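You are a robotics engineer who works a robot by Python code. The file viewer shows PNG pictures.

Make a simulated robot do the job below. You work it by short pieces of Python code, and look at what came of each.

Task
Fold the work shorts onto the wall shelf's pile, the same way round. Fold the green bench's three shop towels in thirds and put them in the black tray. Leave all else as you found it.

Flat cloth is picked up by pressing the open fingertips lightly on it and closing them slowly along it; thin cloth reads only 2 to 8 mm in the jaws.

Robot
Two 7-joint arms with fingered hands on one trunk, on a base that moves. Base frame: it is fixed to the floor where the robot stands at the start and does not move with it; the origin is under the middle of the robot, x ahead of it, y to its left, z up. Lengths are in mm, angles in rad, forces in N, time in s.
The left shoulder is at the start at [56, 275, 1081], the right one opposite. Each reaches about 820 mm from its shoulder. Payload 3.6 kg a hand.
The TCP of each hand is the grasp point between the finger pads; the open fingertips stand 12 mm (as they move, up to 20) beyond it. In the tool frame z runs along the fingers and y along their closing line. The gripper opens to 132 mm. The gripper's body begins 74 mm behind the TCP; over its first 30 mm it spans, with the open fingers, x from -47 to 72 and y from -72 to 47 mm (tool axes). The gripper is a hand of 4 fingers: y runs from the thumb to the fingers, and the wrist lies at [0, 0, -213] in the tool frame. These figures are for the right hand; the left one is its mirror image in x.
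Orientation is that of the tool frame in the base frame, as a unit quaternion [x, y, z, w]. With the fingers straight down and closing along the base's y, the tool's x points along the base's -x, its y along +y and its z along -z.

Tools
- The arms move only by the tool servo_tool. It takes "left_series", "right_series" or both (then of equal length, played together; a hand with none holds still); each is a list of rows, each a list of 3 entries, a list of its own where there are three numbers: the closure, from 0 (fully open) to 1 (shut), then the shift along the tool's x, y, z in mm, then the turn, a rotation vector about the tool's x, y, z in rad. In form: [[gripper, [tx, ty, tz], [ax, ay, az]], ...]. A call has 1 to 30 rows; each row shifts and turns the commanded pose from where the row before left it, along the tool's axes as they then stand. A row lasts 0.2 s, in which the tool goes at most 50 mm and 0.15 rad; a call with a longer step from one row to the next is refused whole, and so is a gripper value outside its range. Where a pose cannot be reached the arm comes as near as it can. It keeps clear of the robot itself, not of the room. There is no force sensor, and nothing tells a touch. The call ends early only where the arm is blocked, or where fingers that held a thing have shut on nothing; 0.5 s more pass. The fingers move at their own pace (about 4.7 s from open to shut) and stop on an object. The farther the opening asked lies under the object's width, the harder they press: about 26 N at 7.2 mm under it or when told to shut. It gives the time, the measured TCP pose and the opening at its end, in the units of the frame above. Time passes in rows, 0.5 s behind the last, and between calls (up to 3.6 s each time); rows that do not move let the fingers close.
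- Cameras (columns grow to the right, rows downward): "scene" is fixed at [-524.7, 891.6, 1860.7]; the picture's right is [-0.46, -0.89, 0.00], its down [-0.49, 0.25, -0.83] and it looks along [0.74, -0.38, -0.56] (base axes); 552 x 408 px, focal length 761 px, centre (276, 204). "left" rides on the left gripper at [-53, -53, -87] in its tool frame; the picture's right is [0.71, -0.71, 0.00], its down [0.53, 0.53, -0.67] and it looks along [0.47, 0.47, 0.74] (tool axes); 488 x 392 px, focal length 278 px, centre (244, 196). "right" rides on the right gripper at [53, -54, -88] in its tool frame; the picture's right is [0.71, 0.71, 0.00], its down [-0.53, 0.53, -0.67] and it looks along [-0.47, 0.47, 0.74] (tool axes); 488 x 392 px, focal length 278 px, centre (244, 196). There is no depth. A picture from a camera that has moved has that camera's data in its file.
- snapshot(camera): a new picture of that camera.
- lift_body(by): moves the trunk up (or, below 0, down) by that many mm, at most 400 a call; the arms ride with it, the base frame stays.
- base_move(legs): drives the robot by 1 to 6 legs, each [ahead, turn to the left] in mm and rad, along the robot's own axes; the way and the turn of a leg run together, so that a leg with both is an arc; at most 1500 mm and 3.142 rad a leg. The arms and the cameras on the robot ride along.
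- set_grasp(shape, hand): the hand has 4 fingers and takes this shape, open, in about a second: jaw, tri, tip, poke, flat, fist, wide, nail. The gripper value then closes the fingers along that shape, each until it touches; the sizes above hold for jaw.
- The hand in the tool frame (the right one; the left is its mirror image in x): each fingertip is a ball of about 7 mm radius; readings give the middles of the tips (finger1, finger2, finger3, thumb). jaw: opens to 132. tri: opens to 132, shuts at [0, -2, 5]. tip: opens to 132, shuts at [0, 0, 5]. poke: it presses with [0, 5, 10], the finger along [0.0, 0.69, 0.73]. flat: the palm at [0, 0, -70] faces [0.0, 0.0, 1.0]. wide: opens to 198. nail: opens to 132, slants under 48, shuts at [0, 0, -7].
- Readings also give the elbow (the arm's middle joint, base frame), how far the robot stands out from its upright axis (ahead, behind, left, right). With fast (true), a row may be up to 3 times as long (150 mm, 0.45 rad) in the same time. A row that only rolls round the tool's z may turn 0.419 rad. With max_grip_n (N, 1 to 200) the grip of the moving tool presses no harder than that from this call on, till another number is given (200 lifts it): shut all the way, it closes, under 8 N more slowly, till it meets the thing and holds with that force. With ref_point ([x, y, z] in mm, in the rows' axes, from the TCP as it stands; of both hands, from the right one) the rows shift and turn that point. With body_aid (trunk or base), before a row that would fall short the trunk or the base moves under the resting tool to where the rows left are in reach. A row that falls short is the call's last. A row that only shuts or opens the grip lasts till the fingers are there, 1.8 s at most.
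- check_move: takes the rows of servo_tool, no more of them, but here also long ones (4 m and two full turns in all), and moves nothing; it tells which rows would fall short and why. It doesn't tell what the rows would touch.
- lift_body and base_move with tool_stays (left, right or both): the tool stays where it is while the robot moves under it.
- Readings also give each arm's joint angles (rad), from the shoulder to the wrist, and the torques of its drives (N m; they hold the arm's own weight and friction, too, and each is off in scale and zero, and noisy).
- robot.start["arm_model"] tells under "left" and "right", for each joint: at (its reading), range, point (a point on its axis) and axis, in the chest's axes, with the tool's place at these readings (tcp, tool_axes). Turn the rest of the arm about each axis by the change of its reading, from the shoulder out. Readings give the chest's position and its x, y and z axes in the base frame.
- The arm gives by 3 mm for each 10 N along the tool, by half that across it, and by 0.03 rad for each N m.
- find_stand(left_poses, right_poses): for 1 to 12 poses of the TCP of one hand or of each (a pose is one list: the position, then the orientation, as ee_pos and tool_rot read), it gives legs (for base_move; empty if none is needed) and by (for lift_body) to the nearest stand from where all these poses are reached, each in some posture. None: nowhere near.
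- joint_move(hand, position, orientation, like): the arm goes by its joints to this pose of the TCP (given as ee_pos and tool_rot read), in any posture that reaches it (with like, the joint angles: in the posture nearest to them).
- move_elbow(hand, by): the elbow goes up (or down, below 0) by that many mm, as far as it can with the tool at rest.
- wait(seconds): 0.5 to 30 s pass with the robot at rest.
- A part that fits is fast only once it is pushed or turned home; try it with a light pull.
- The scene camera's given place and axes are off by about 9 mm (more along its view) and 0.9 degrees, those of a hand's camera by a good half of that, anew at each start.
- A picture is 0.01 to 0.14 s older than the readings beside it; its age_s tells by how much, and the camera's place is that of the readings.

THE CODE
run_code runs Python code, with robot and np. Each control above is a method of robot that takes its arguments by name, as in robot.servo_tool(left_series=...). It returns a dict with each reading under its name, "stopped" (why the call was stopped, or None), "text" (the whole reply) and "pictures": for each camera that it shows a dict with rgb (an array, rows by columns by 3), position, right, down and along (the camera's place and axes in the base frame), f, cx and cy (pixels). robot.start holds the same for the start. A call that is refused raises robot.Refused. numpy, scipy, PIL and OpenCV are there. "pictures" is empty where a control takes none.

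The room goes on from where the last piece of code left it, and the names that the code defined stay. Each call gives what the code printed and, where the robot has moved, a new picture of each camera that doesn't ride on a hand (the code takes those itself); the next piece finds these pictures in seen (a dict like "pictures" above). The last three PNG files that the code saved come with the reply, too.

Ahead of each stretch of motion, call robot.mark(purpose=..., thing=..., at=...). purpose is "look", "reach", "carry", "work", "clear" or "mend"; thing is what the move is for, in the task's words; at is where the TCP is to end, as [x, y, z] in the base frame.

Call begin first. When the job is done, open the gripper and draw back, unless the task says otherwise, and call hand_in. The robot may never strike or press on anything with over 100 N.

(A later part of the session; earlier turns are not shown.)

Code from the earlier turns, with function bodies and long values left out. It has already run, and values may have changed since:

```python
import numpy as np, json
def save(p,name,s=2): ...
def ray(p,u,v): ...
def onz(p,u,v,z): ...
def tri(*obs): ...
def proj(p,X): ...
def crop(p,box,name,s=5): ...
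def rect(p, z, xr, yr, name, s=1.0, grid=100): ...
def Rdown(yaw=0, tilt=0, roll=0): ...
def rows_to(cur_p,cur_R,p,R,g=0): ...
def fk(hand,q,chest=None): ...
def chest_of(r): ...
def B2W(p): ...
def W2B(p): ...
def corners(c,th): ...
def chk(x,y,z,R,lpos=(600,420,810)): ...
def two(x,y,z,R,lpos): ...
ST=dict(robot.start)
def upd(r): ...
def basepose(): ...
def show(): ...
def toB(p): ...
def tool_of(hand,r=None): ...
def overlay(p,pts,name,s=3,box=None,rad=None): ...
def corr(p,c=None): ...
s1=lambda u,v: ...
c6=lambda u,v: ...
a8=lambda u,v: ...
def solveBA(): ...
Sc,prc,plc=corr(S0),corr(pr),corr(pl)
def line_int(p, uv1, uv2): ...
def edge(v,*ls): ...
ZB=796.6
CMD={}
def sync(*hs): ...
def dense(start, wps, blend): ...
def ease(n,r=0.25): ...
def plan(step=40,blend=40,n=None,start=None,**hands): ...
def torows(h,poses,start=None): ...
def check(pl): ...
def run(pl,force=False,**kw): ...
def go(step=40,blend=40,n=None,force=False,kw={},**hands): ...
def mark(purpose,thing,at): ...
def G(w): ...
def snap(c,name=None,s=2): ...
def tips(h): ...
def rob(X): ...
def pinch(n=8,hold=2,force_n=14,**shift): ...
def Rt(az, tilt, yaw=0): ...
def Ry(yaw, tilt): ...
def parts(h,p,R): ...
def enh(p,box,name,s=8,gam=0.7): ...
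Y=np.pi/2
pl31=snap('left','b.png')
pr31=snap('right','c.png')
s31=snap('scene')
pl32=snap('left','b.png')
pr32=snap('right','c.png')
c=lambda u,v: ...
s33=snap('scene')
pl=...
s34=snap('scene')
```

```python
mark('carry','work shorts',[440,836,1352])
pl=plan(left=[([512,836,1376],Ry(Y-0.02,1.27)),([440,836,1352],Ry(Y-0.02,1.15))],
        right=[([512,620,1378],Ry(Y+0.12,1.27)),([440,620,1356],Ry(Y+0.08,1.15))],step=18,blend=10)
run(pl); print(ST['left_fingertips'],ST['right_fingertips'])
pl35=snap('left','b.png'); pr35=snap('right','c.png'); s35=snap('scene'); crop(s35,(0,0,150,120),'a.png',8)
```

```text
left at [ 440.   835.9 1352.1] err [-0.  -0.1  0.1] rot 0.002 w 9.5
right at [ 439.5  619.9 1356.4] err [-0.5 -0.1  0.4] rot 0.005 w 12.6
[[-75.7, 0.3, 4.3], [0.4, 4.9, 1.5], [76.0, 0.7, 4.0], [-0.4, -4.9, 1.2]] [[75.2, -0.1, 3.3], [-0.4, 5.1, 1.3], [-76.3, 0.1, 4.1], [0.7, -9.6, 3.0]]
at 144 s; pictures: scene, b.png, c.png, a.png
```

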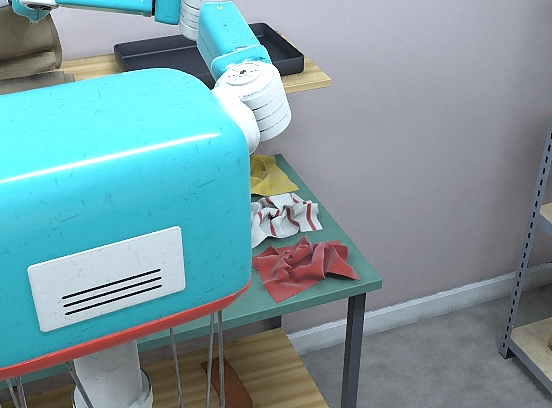

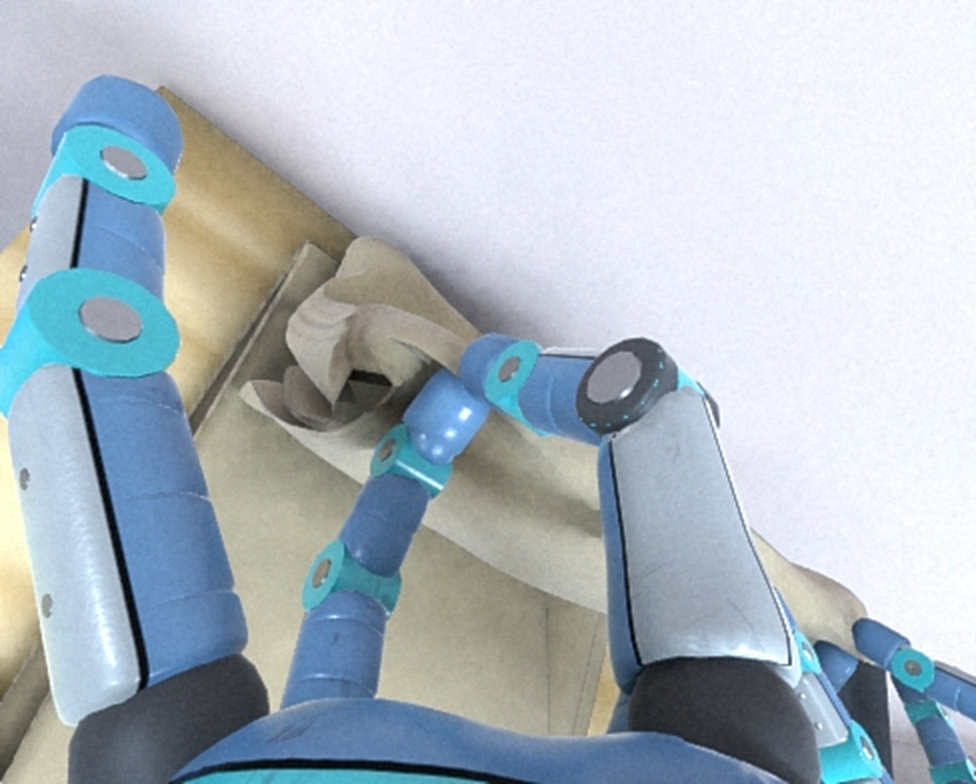

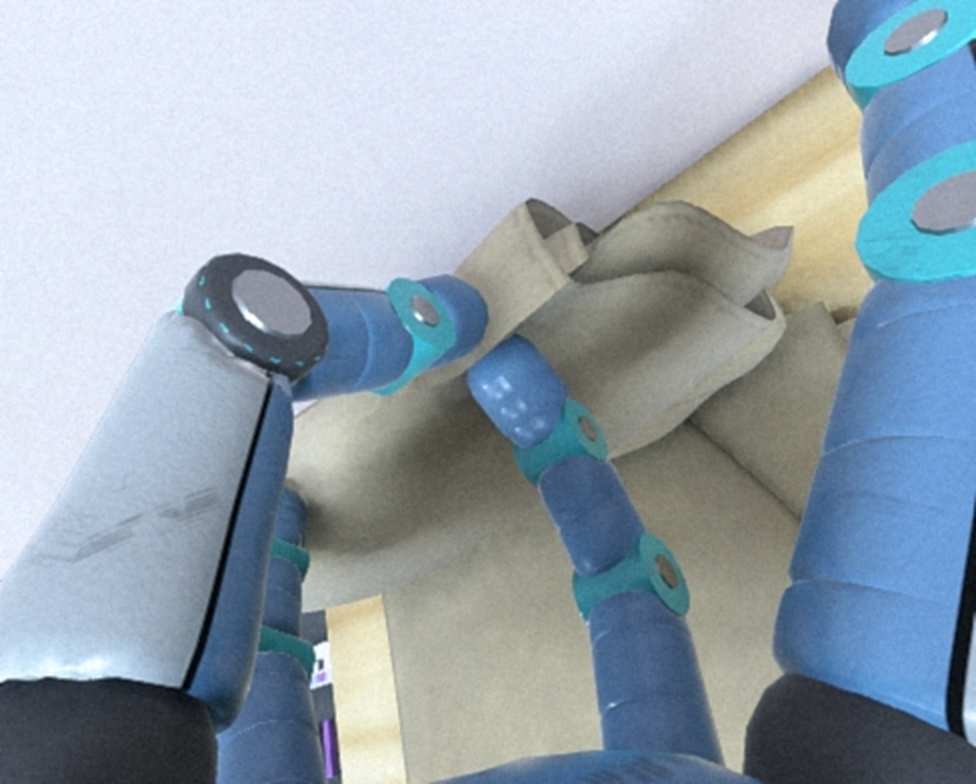

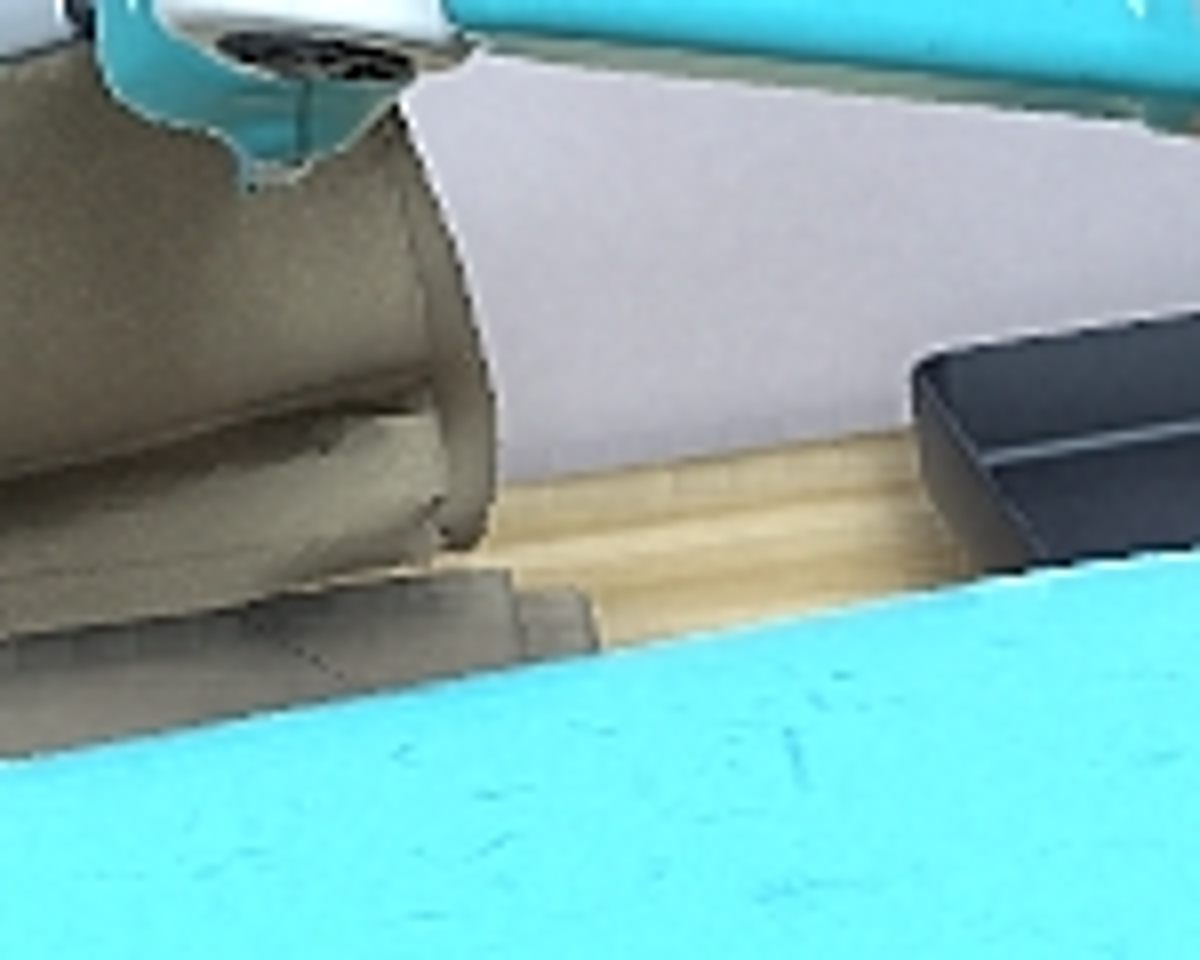

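```python
mark('carry','work shorts',[325,836,1240])
pl=plan(left=[([375,836,1298],Ry(Y,1.05)),([325,836,1240],Ry(Y,0.95))],
        right=[([375,620,1300],Ry(Y+0.03,1.05)),([325,620,1240],Ry(Y,0.95))],step=22,blend=15)
run(pl); print(ST['left_fingertips'],ST['right_fingertips'])
pl36=snap('left','b.png'); pr36=snap('right','c.png'); s36=snap('scene'); crop(s36,(0,0,150,120),'a.png',8)
```

```text
left at [ 325.6  835.9 1240.6] err [ 0.6 -0.1  0.6] rot 0.003 w 9.5
right at [ 324.7  620.4 1240.3] err [-0.3  0.4  0.3] rot 0.007 w 12.6
[[-75.7, 0.3, 4.3], [0.3, 4.1, 0.9], [76.0, 0.7, 4.0], [-0.2, -6.2, 1.4]] [[75.2, -0.1, 3.3], [-0.4, 5.1, 1.3], [-76.3, 0.1, 4.1], [0.7, -9.6, 3.0]]
at 147 s; pictures: scene, b.png, c.png, a.png
```

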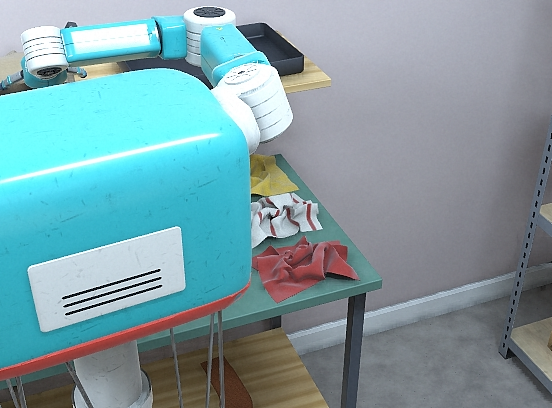

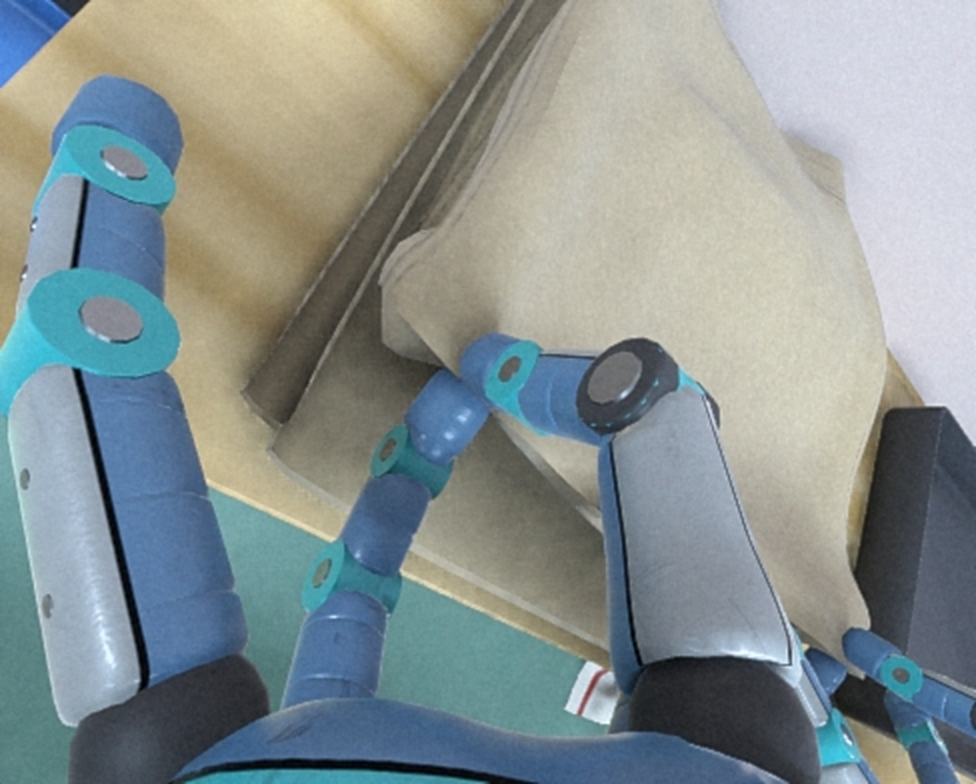

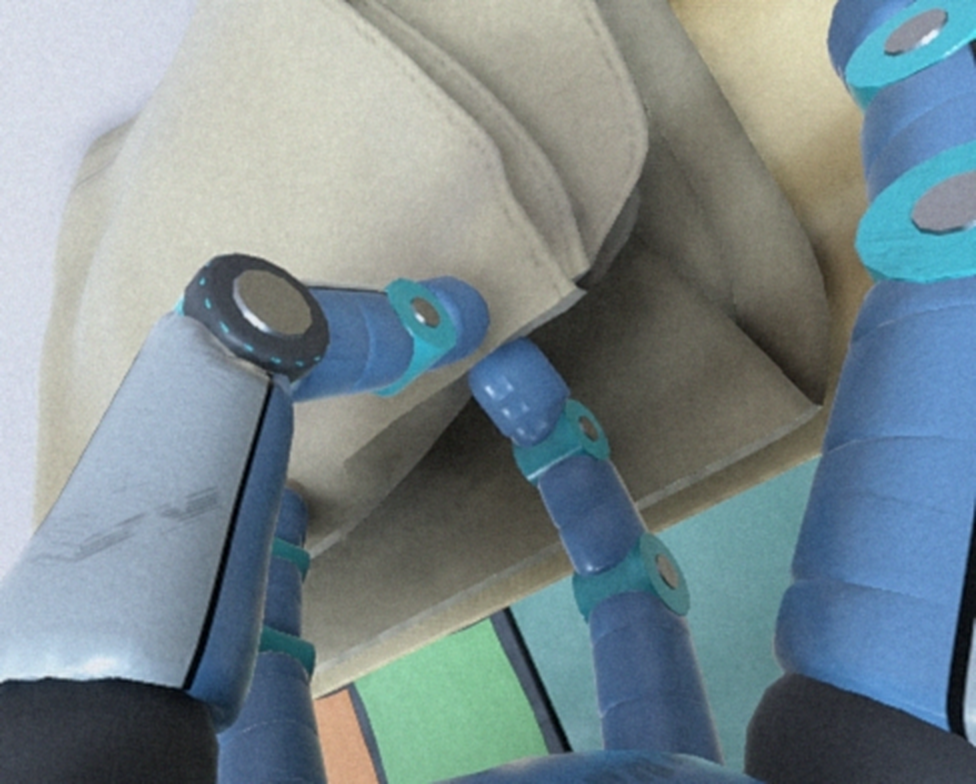

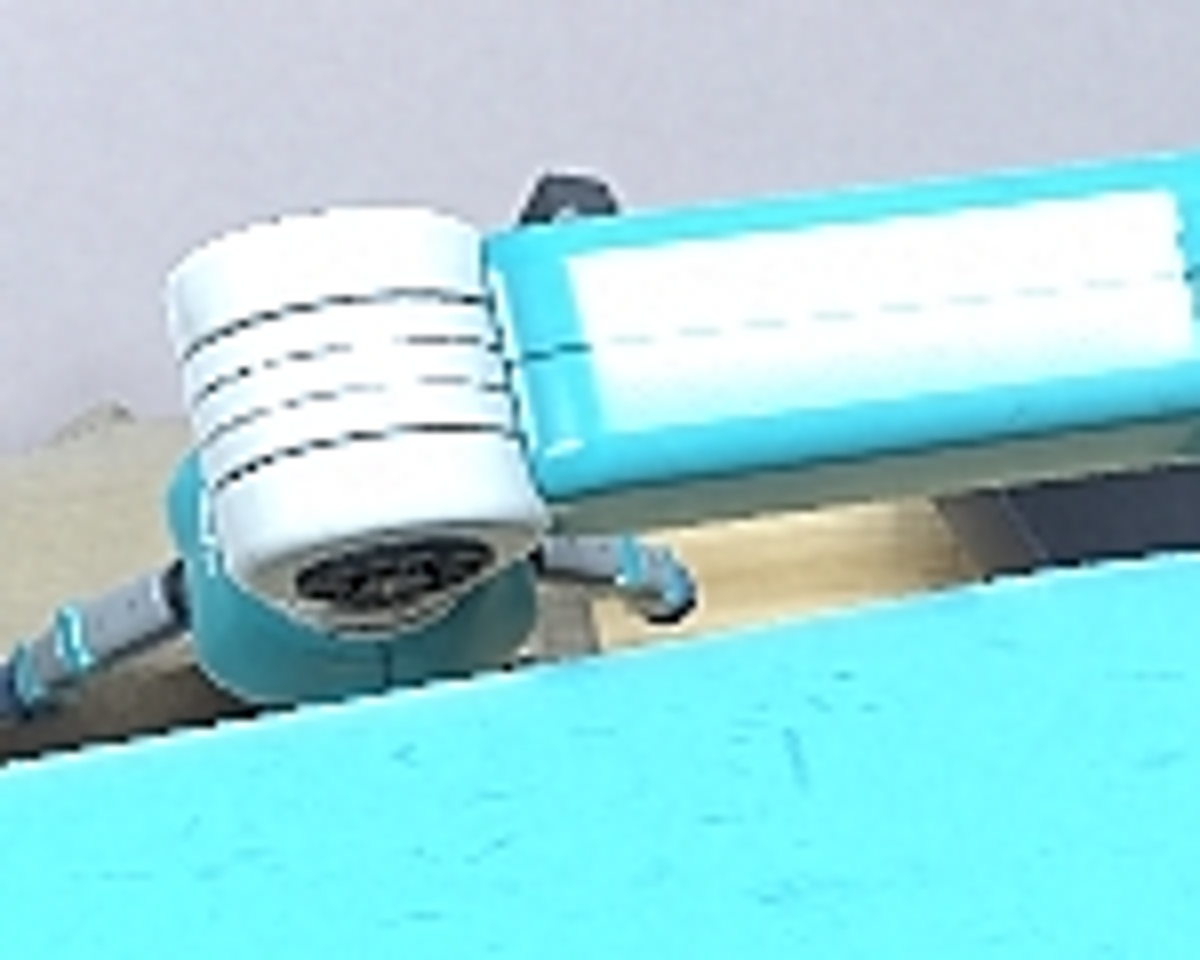

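```python
mark('carry','work shorts',[296,841,1203])
R=Ry(Y,0.85)
go(left=[([304,840,1220],Ry(Y,0.9)),([296,841,1203],R)],right=[([304,624,1220],Ry(Y,0.9)),([296,625,1203],R)],step=16,blend=8)
mark('clear','work shorts',[200,841,1330])
def release(h,seq):
    p,R=CMD[h]; return [(p+np.array(d,float),R,G(w)) for d,w in seq]
seq=[([0,0,0],10),([0,0,1],18),([-1,0,2],25),([-4,0,4],30),([-14,0,10],32),([-32,0,26],34),([-55,0,55],36),([-75,0,90],38),([-88,0,118],40),([-92,0,128],40)]
run({'left':release('left',seq),'right':release('right',seq)}); show()
pl37=snap('left','b.png'); pr37=snap('right','c.png'); s37=snap('scene'); crop(s37,(0,0,150,120),'a.png',8)
```

```text
left at [ 296.7  841.5 1203.1] err [0.7 0.5 0.1] rot 0.004 w 9.5
right at [ 294.9  625.7 1204.3] err [-1.1  0.7  1.3] rot 0.006 w 11.5
left at [ 204.   841.2 1331. ] err [ 0.   0.2 -0. ] rot 0.004 w 37.8
right at [ 203.   625.5 1331.1] err [-1.   0.5  0.1] rot 0.004 w 39.8
t 151.0 base [-2.32526e+02  6.29696e+02  9.10000e-02] chest [-228.  633. 1346.] travel [-624.0, 52.0]
left [ 204.   841.2 1331. ] w 37.8 q [1.789, 1.18, -1.302, 2.358, -2.007, 1.417, 1.573] sh [-213.  911. 1371.] elb [ -17. 1124. 1489.] wr [  43.  842. 1473.]
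right [ 203.   625.5 1331.1] w 39.8 q [1.89, 0.621, -1.269, 2.094, 1.159, -1.778, -1.234] sh [-167.  362. 1373.] elb [ 122.  349. 1493.] wr [  42.  626. 1473.]
at 151 s; pictures: scene, b.png, c.png, a.png
```

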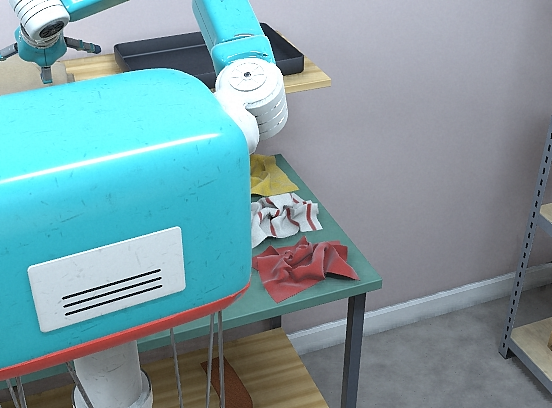

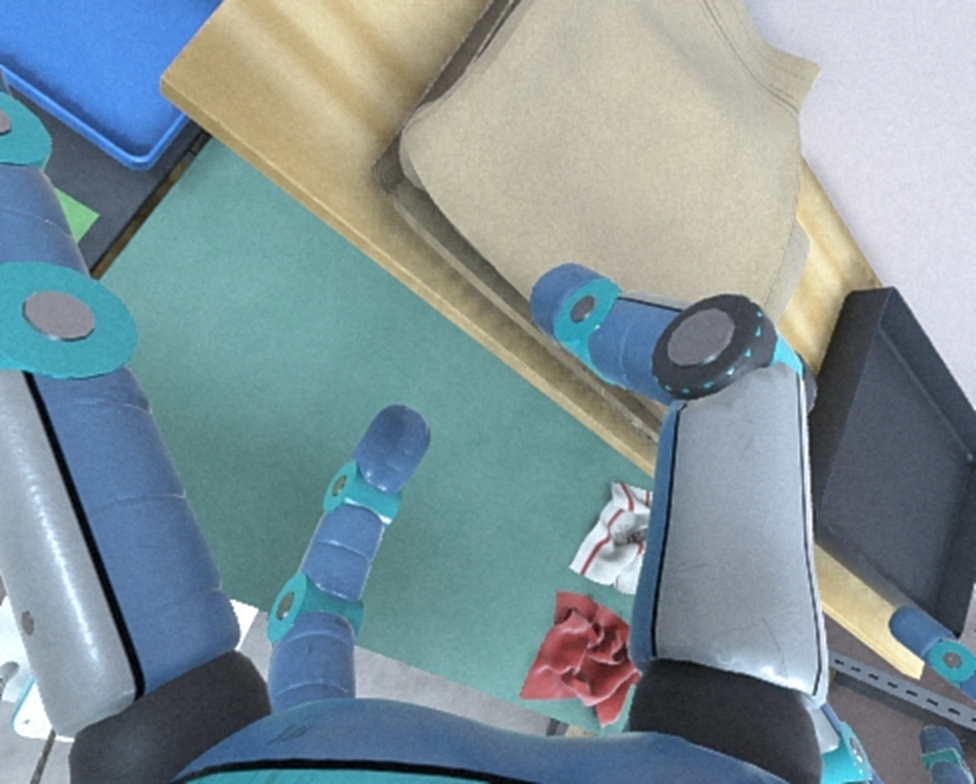

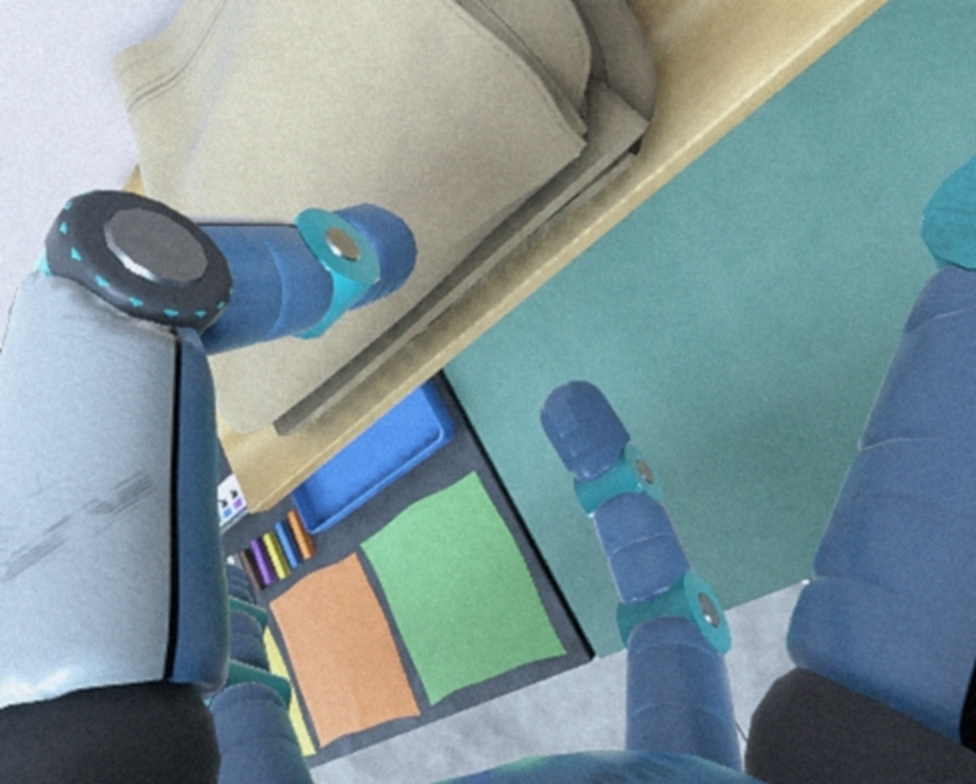

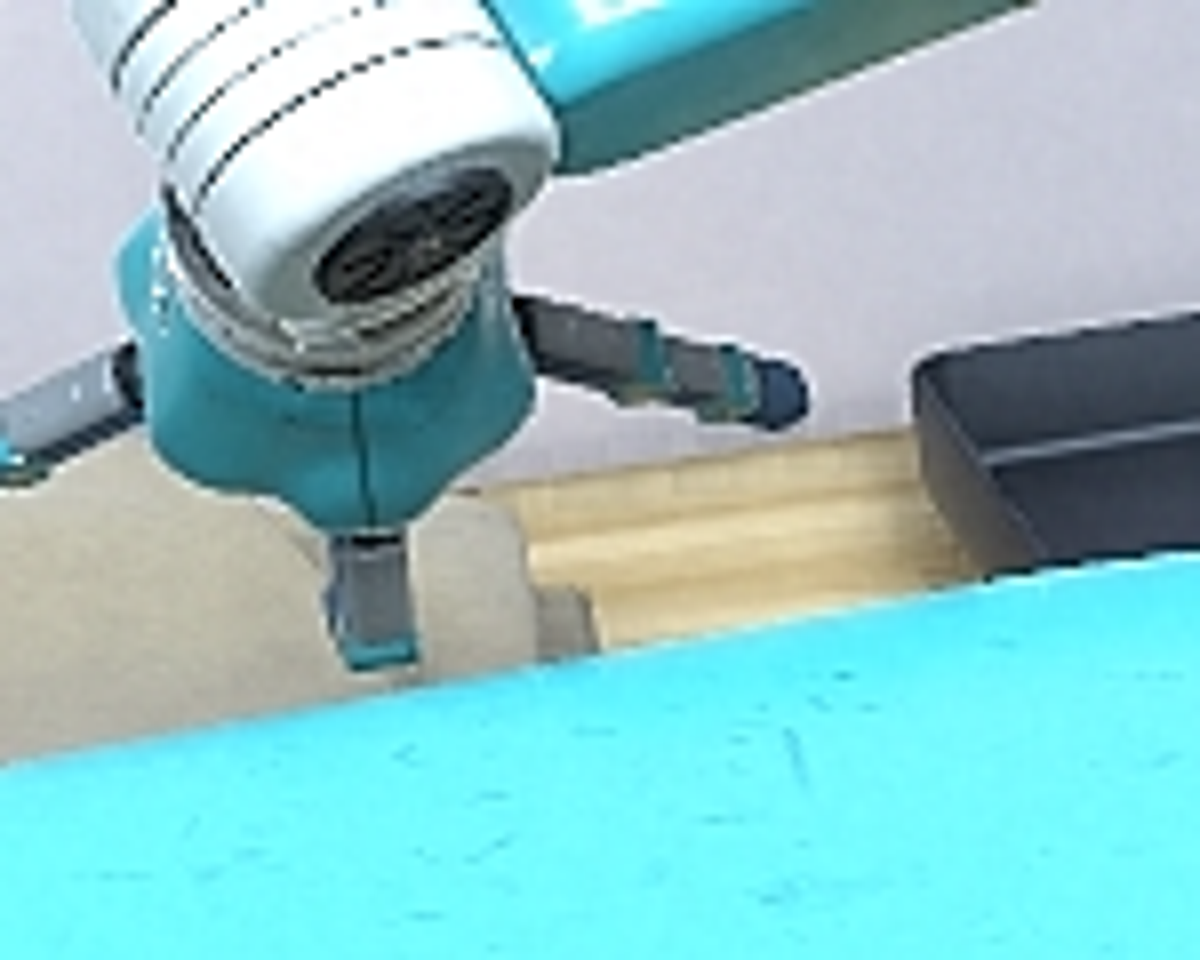

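```python
rect(pl37,1200,(250,650),(500,950),'a.png',2.4,grid=50); rect(pr37,1200,(250,650),(500,950),'b.png',2.4,grid=50)
print('waist R (two left views)',tri((pl37,820/2,69/2),(pl36,841/2,158/2)))
print('waist R low',tri((pl37,800/2,110/2),(pl36,846/2,198/2)))
print('waist L',tri((pr37,111/2,62/2),(pr36,84/2,150/2)))
print('hem out',tri((pl37,810/2,232/2),(s37,505/8,505/8)))
for z in (1190,1200,1215,1230): print(z,onz(pl37,820/2,69/2,z).round(),onz(pr37,111/2,62/2,z).round(),onz(s37,505/8,505/8,z).round())
```

```text
waist R (two left views) (array([ 662.5,  612.8, 1167. ]), [1.3, 1.3])
waist R low (array([ 584.5,  636.6, 1189.7]), [4.3, 4.3])
waist L (array([ 735.1,  912.1, 1148.7]), [1.0, 1.0])
hem out (array([ 521.2,  563.7, 1184.1]), [1.2, 1.2])
1190 [ 623.  637. 1190.] [ 647.  861. 1190.] [ 510.  564. 1190.]
1200 [ 605.  647. 1200.] [ 627.  849. 1200.] [ 486.  566. 1200.]
1215 [ 577.  663. 1215.] [ 596.  831. 1215.] [ 450.  569. 1215.]
1230 [ 550.  679. 1230.] [ 564.  812. 1230.] [ 413.  572. 1230.]
at 151 s; pictures: a.png, b.png
```

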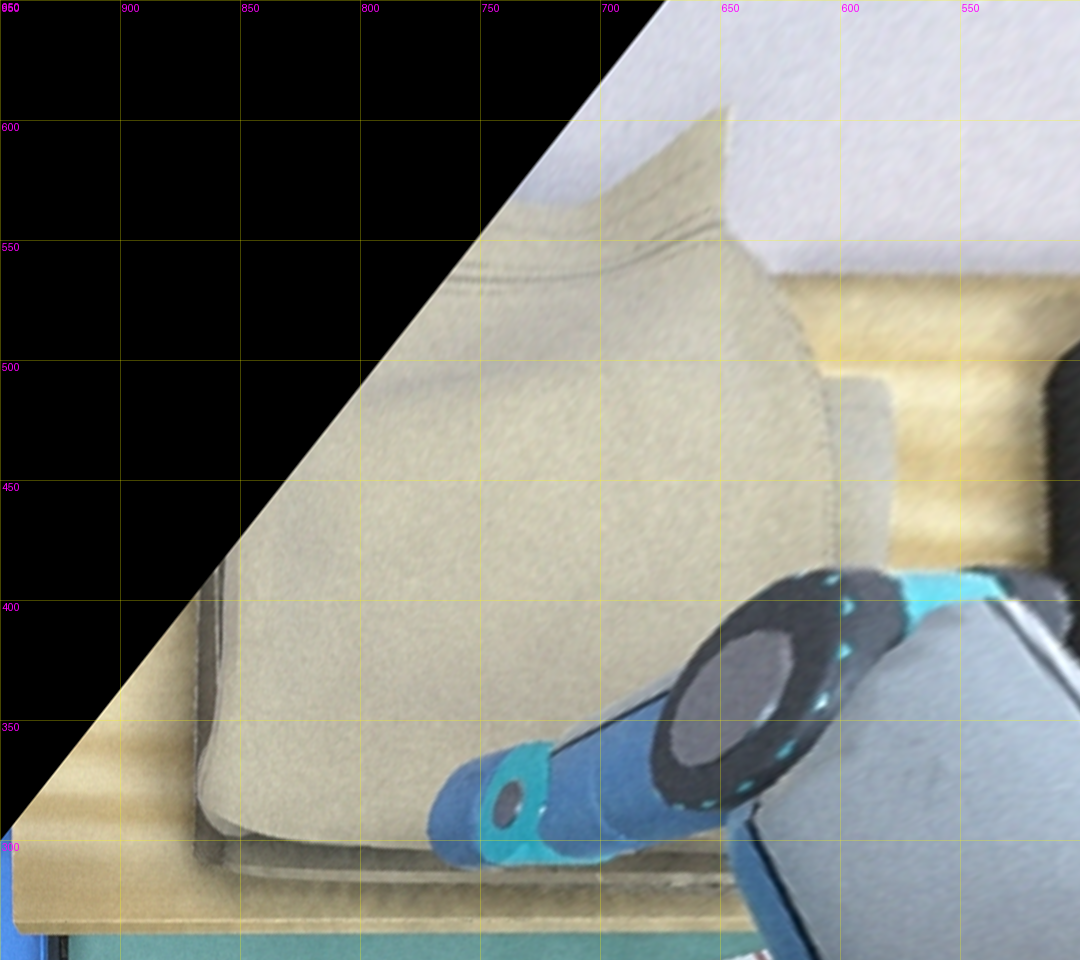

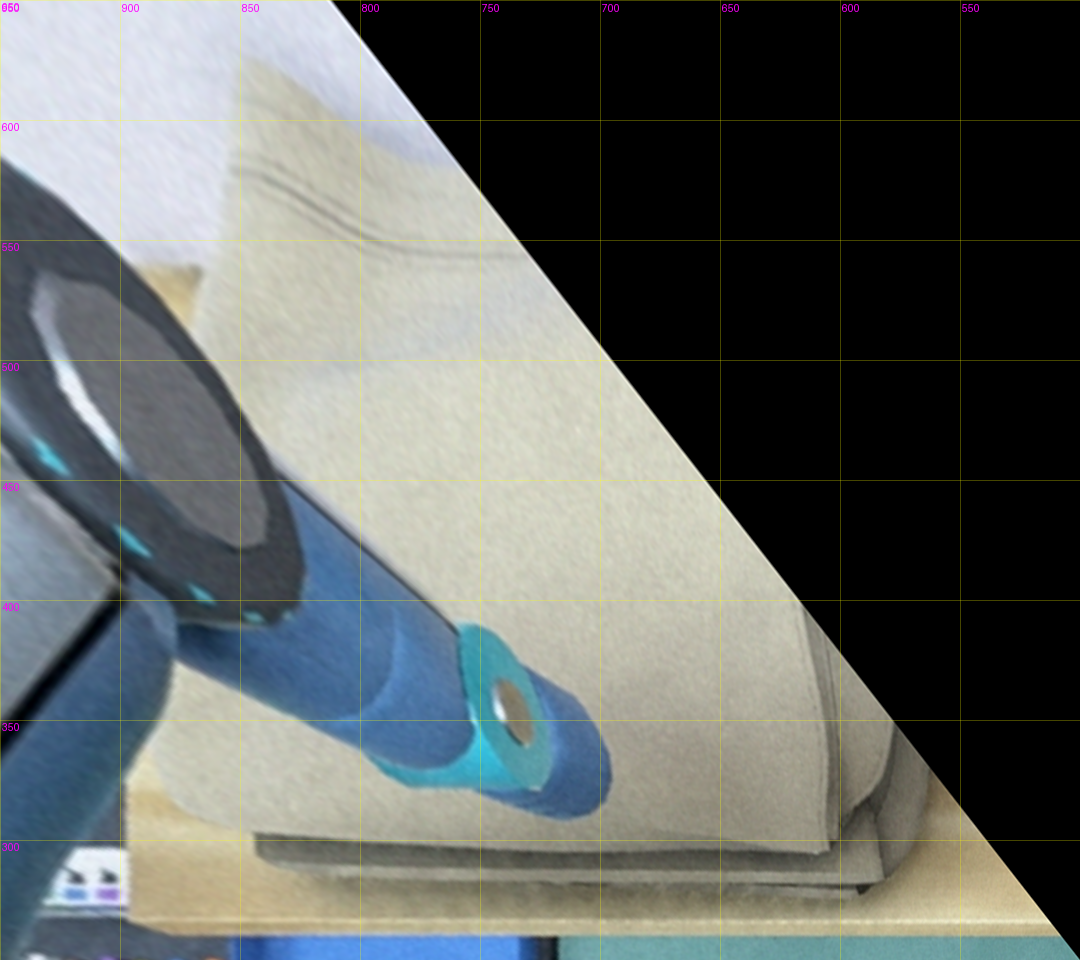

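```python
u,v,h=basepose()
mark('reach','shop towels',[150,330,1331])
upd(robot.base_move(legs=[[-70,-0.25],[0,-np.pi/2-h+0.25],[v-340,0],[0,np.pi/2]])); sync(); show()
pl38=snap('left','b.png'); pr38=snap('right','c.png'); s38=snap('scene'); crop(s38,(0,30,150,150),'a.png',8)
```

```text
t 161.7 base [-3.02099e+02  3.22415e+02 -1.60000e-02] chest [-302.  325. 1346.] travel [-624.0, 52.0]
left [ 149.   487.8 1331. ] w 37.8 q [1.785, 1.182, -1.299, 2.361, -2.007, 1.419, 1.571] sh [-258.  600. 1371.] elb [ -41.  792. 1489.] wr [ -12.  505. 1472.]
right [ 125.6  273.2 1332.2] w 39.8 q [1.888, 0.623, -1.264, 2.094, 1.161, -1.773, -1.243] sh [-270.   50. 1373.] elb [  16.    5. 1493.] wr [ -34.  289. 1474.]
at 162 s; pictures: scene, b.png, c.png, a.png
```

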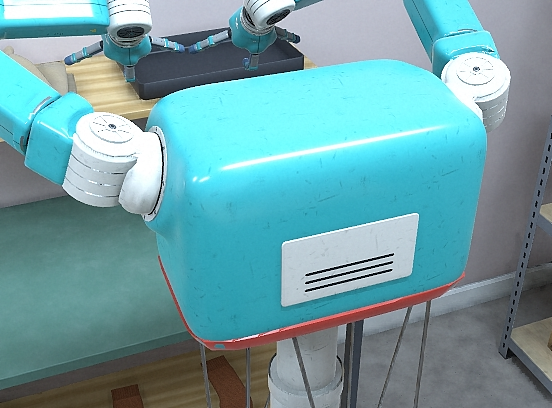

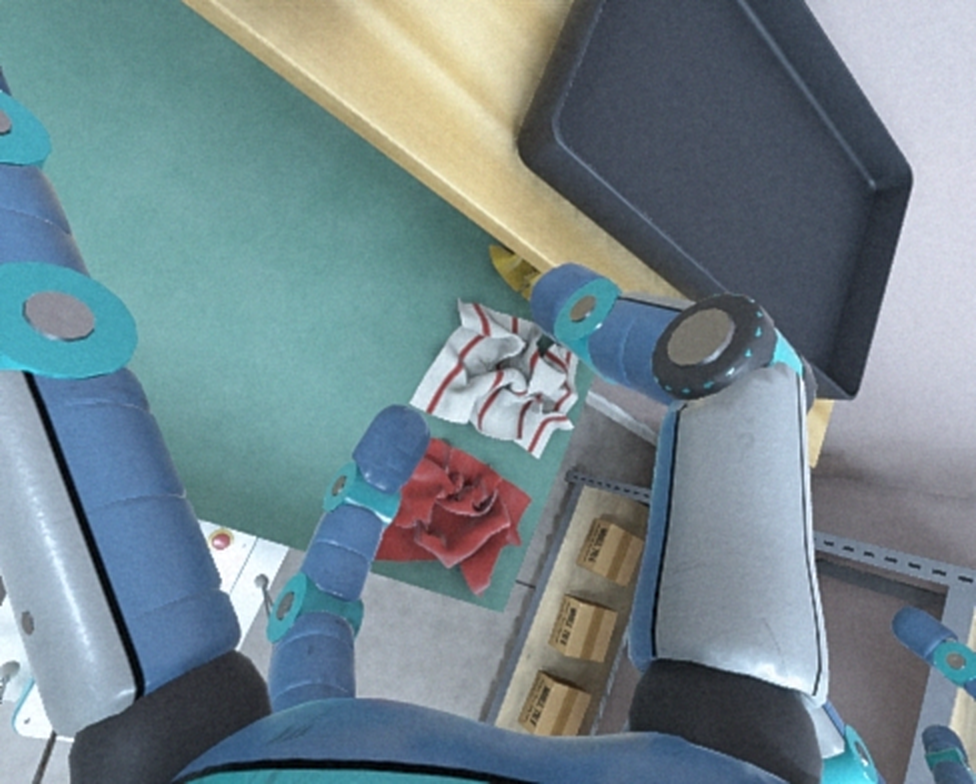

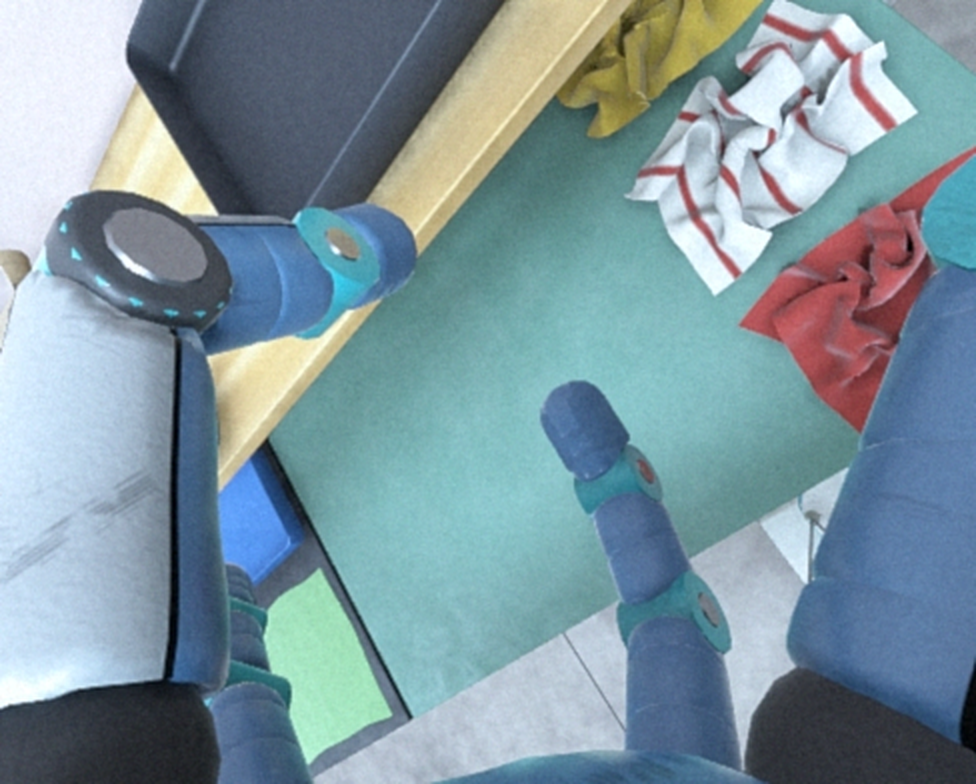

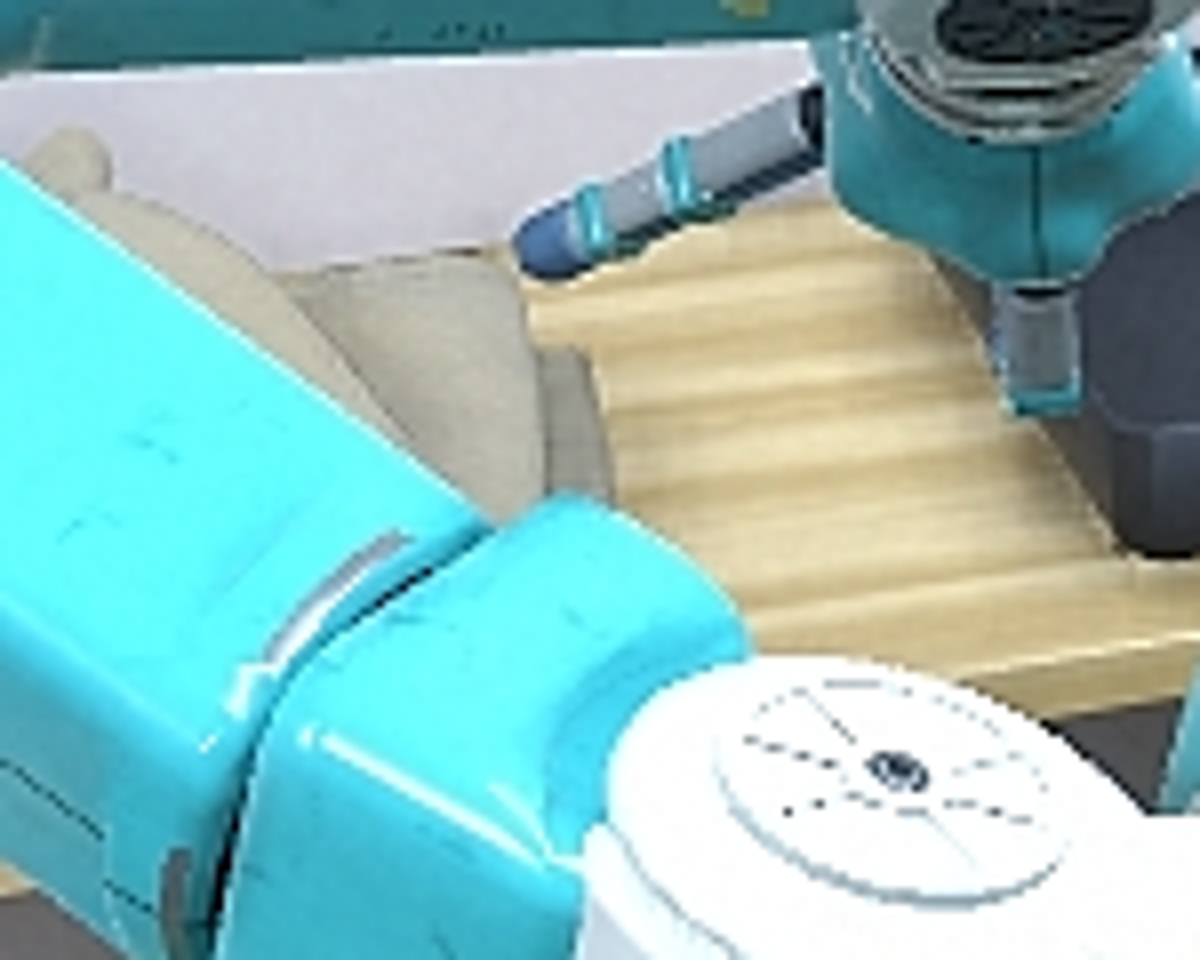

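```python
rect(pr38,ZB+3,(-20,520),(-20,340),'a.png',2.4,grid=50)
rect(pl38,ZB+3,(-20,520),(-20,340),'b.png',2.4,grid=50)
for n,uv in dict(rimFL=(556,140),rimBR=(911,178),rimFR=(858,395),floorBR=(876,186)).items(): print(n,onz(pl38,uv[0]/2,uv[1]/2,1198 if 'rim' in n else 1161).round())
print(onz(pr38,128/2,55/2,1198).round(),onz(pr38,172/2,72/2,1161).round())
mark('reach','shop towels',[149,488,951])
upd(robot.lift_body(by=-385)); sync(); show()
s39=snap('scene','c.png',3)
```

```text
rimFL [ 319.  430. 1198.]
rimBR [ 556.   84. 1198.]
rimFR [ 341.   69. 1198.]
floorBR [ 569.   70. 1161.]
[ 556.  438. 1198.] [ 565.  441. 1161.]
t 167.1 base [-3.02199e+02  3.22405e+02 -1.60000e-02] chest [-272.  324.  962.] travel [-239.0, 437.0]
left [149.  487.3 946.5] w 37.8 q [1.522, 1.035, -0.745, 2.449, -2.053, 1.845, 1.471] sh [-225.  600.  976.] elb [  31.  778. 1005.] wr [ -11.  504. 1088.]
right [125.5 272.8 947.6] w 39.8 q [1.984, 0.618, -1.168, 2.178, 1.176, -1.92, -1.183] sh [-236.   49.  984.] elb [  57.   14. 1090.] wr [ -34.  288. 1090.]
at 167 s; pictures: scene, a.png, b.png, c.png
```

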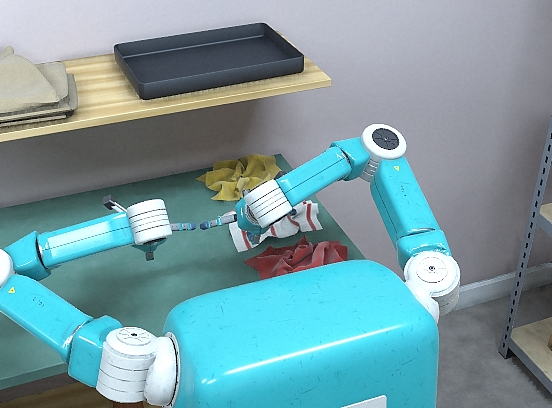

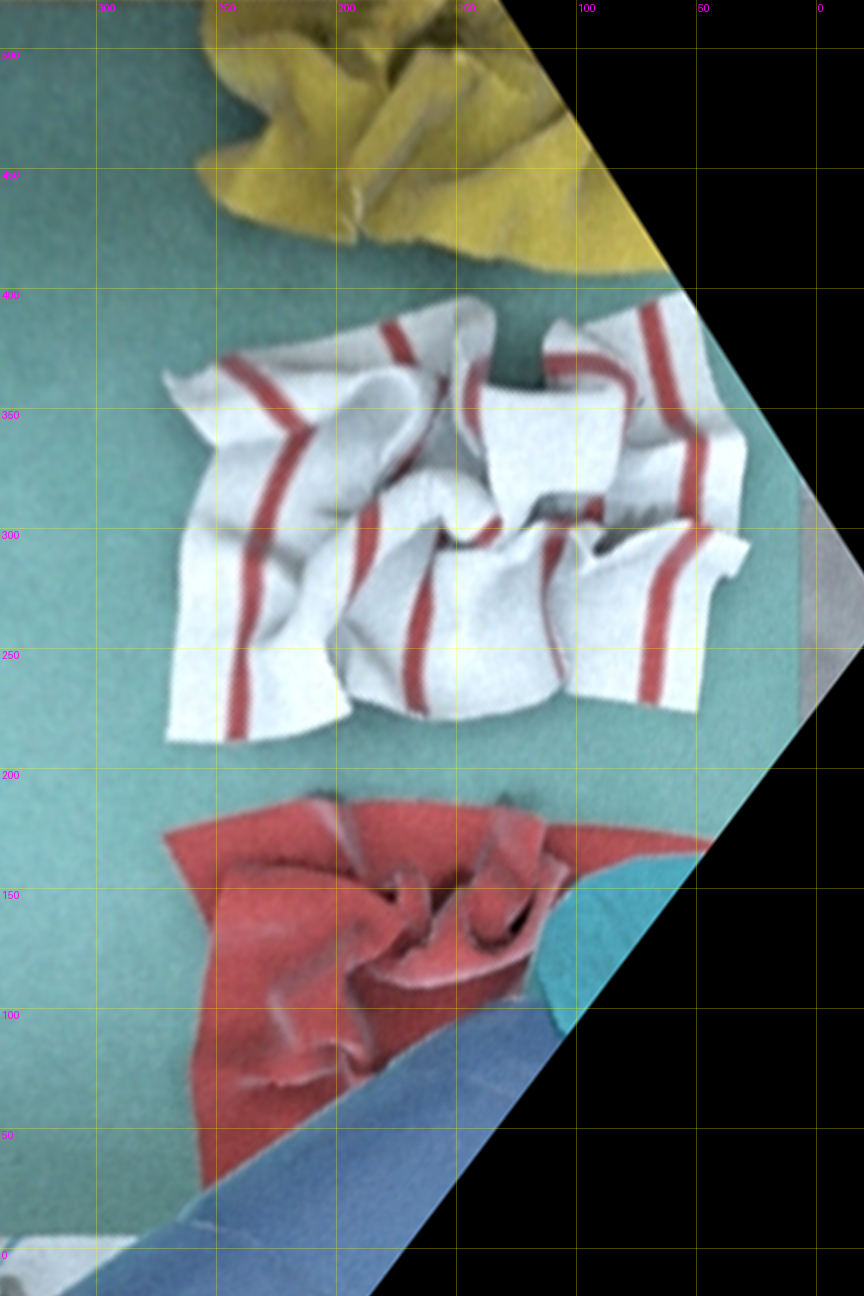

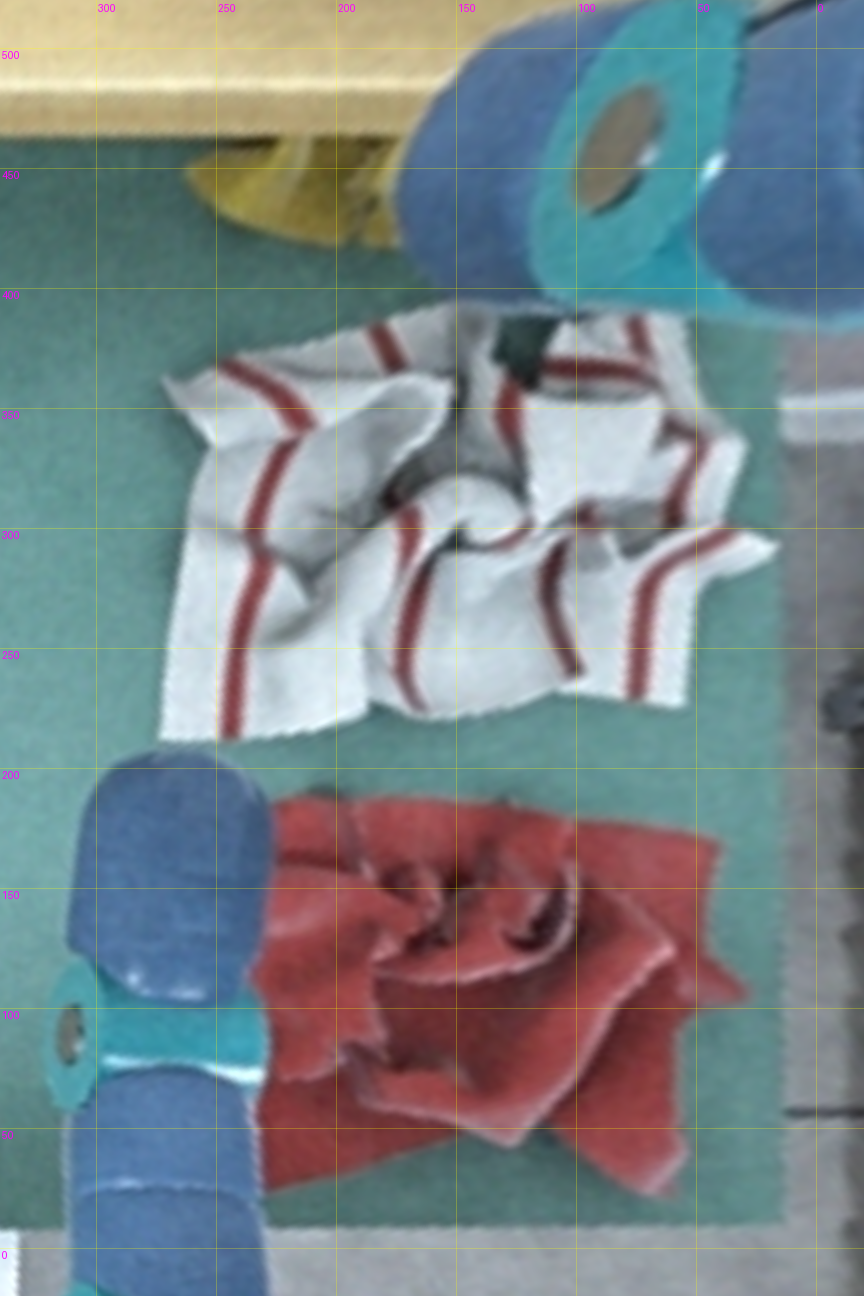

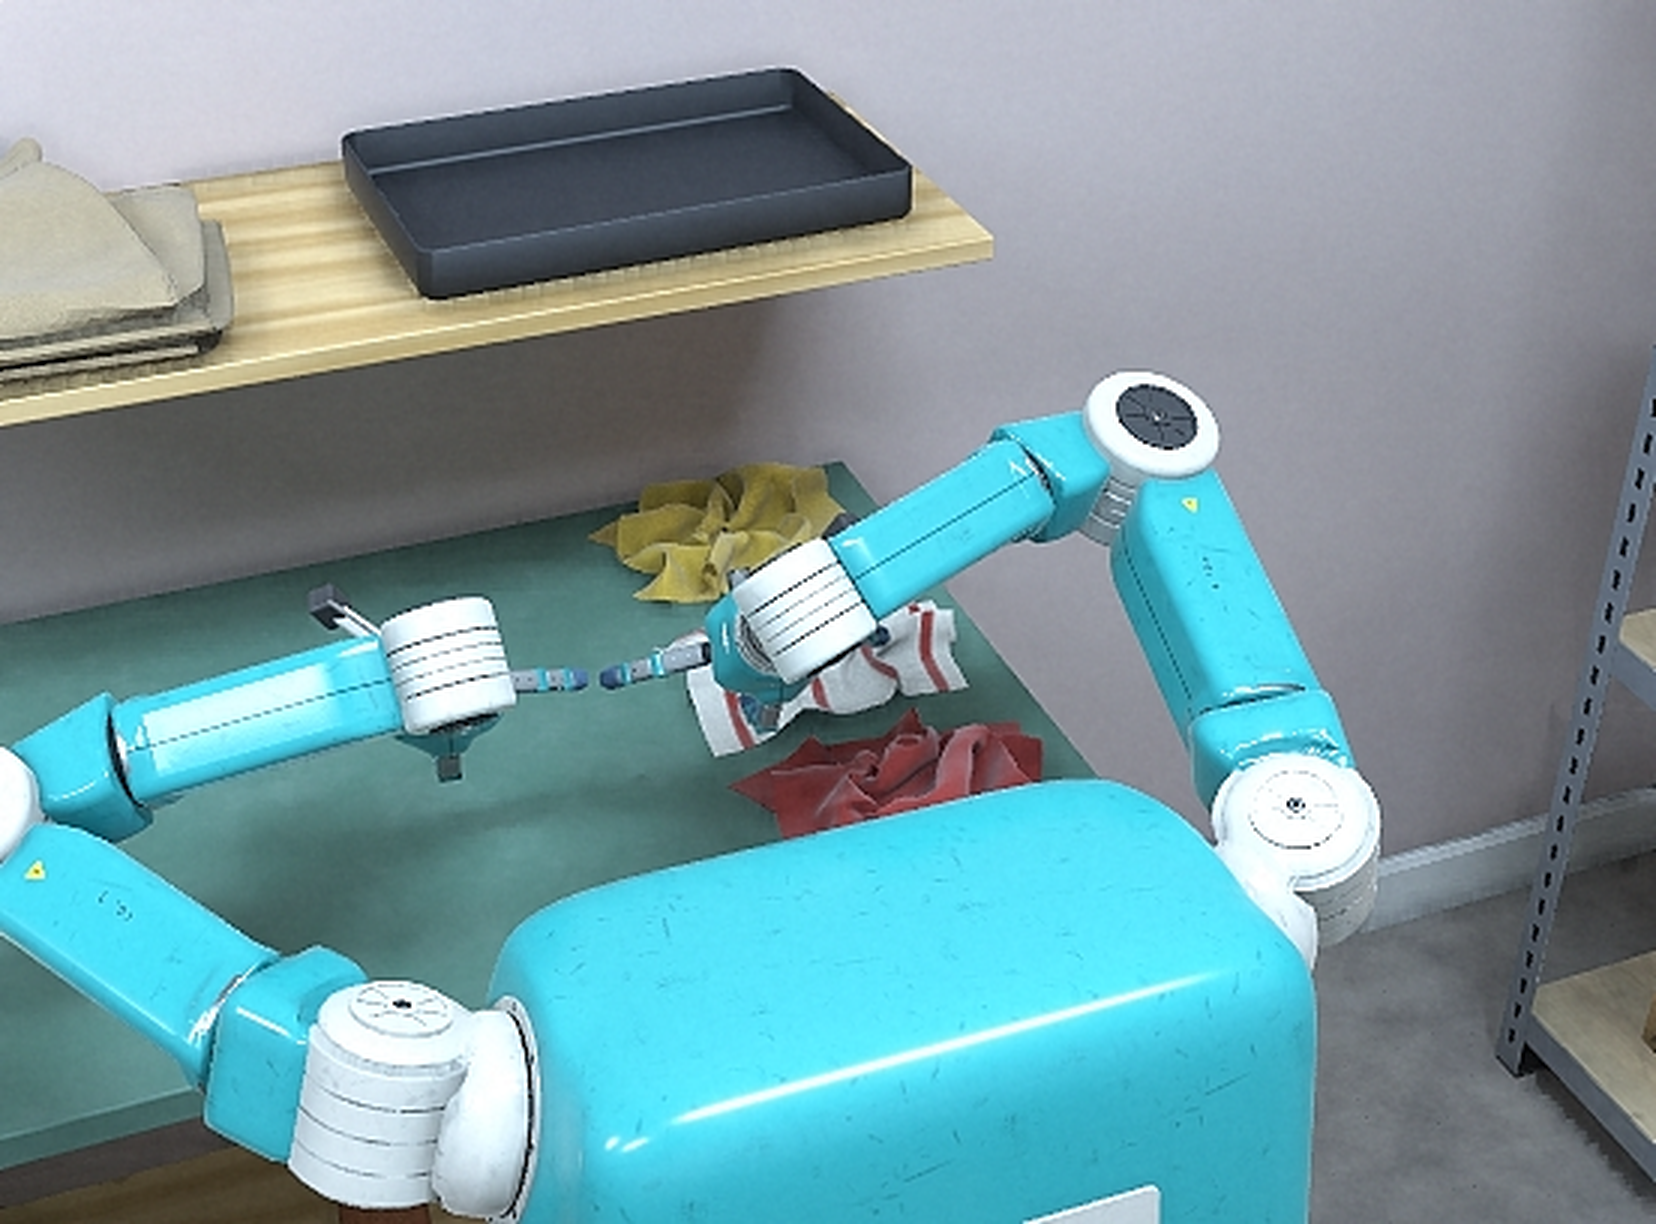

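```python
mark('reach','red shop towel',[168,250,858])
pl=plan(left=[([165,380,905],Ry(0.8,0.35),G(30)),([168,250,858],Ry(0,0),G(22))],right=[([90,110,935],Ry(0.7,0.3)),([45,75,900],Ry(0,0),G(24))],step=42,blend=50)
print(check(pl)); run(pl); show()
pl40=snap('left','b.png'); pr40=snap('right','c.png'); rect(pl40,ZB+2,(40,260),(150,370),'a.png',4,grid=20)
```

```text
every row is in reach
left at [168.6 249.9 858. ] err [ 0.6 -0.1 -0. ] rot 0.006 w 22.7
right at [ 45.2  74.9 899.6] err [ 0.2 -0.1 -0.4] rot 0.003 w 23.8
t 170.7 base [-3.02199e+02  3.22405e+02 -1.60000e-02] chest [-271.  324.  960.] travel [-239.0, 437.0]
left [168.6 249.9 858. ] w 22.7 q [1.834, 0.229, -1.066, 1.175, -1.571, 1.782, -0.223] sh [-224.  598.  980.] elb [  77.  519. 1011.] wr [ 168.  251. 1073.]
right [ 45.2  74.9 899.6] w 23.8 q [1.983, 1.417, -1.363, 2.255, 2.053, -1.552, -0.333] sh [-236.   49.  983.] elb [ -74. -190. 1106.] wr [  44.   74. 1115.]
at 171 s; pictures: scene, b.png, c.png, a.png
```

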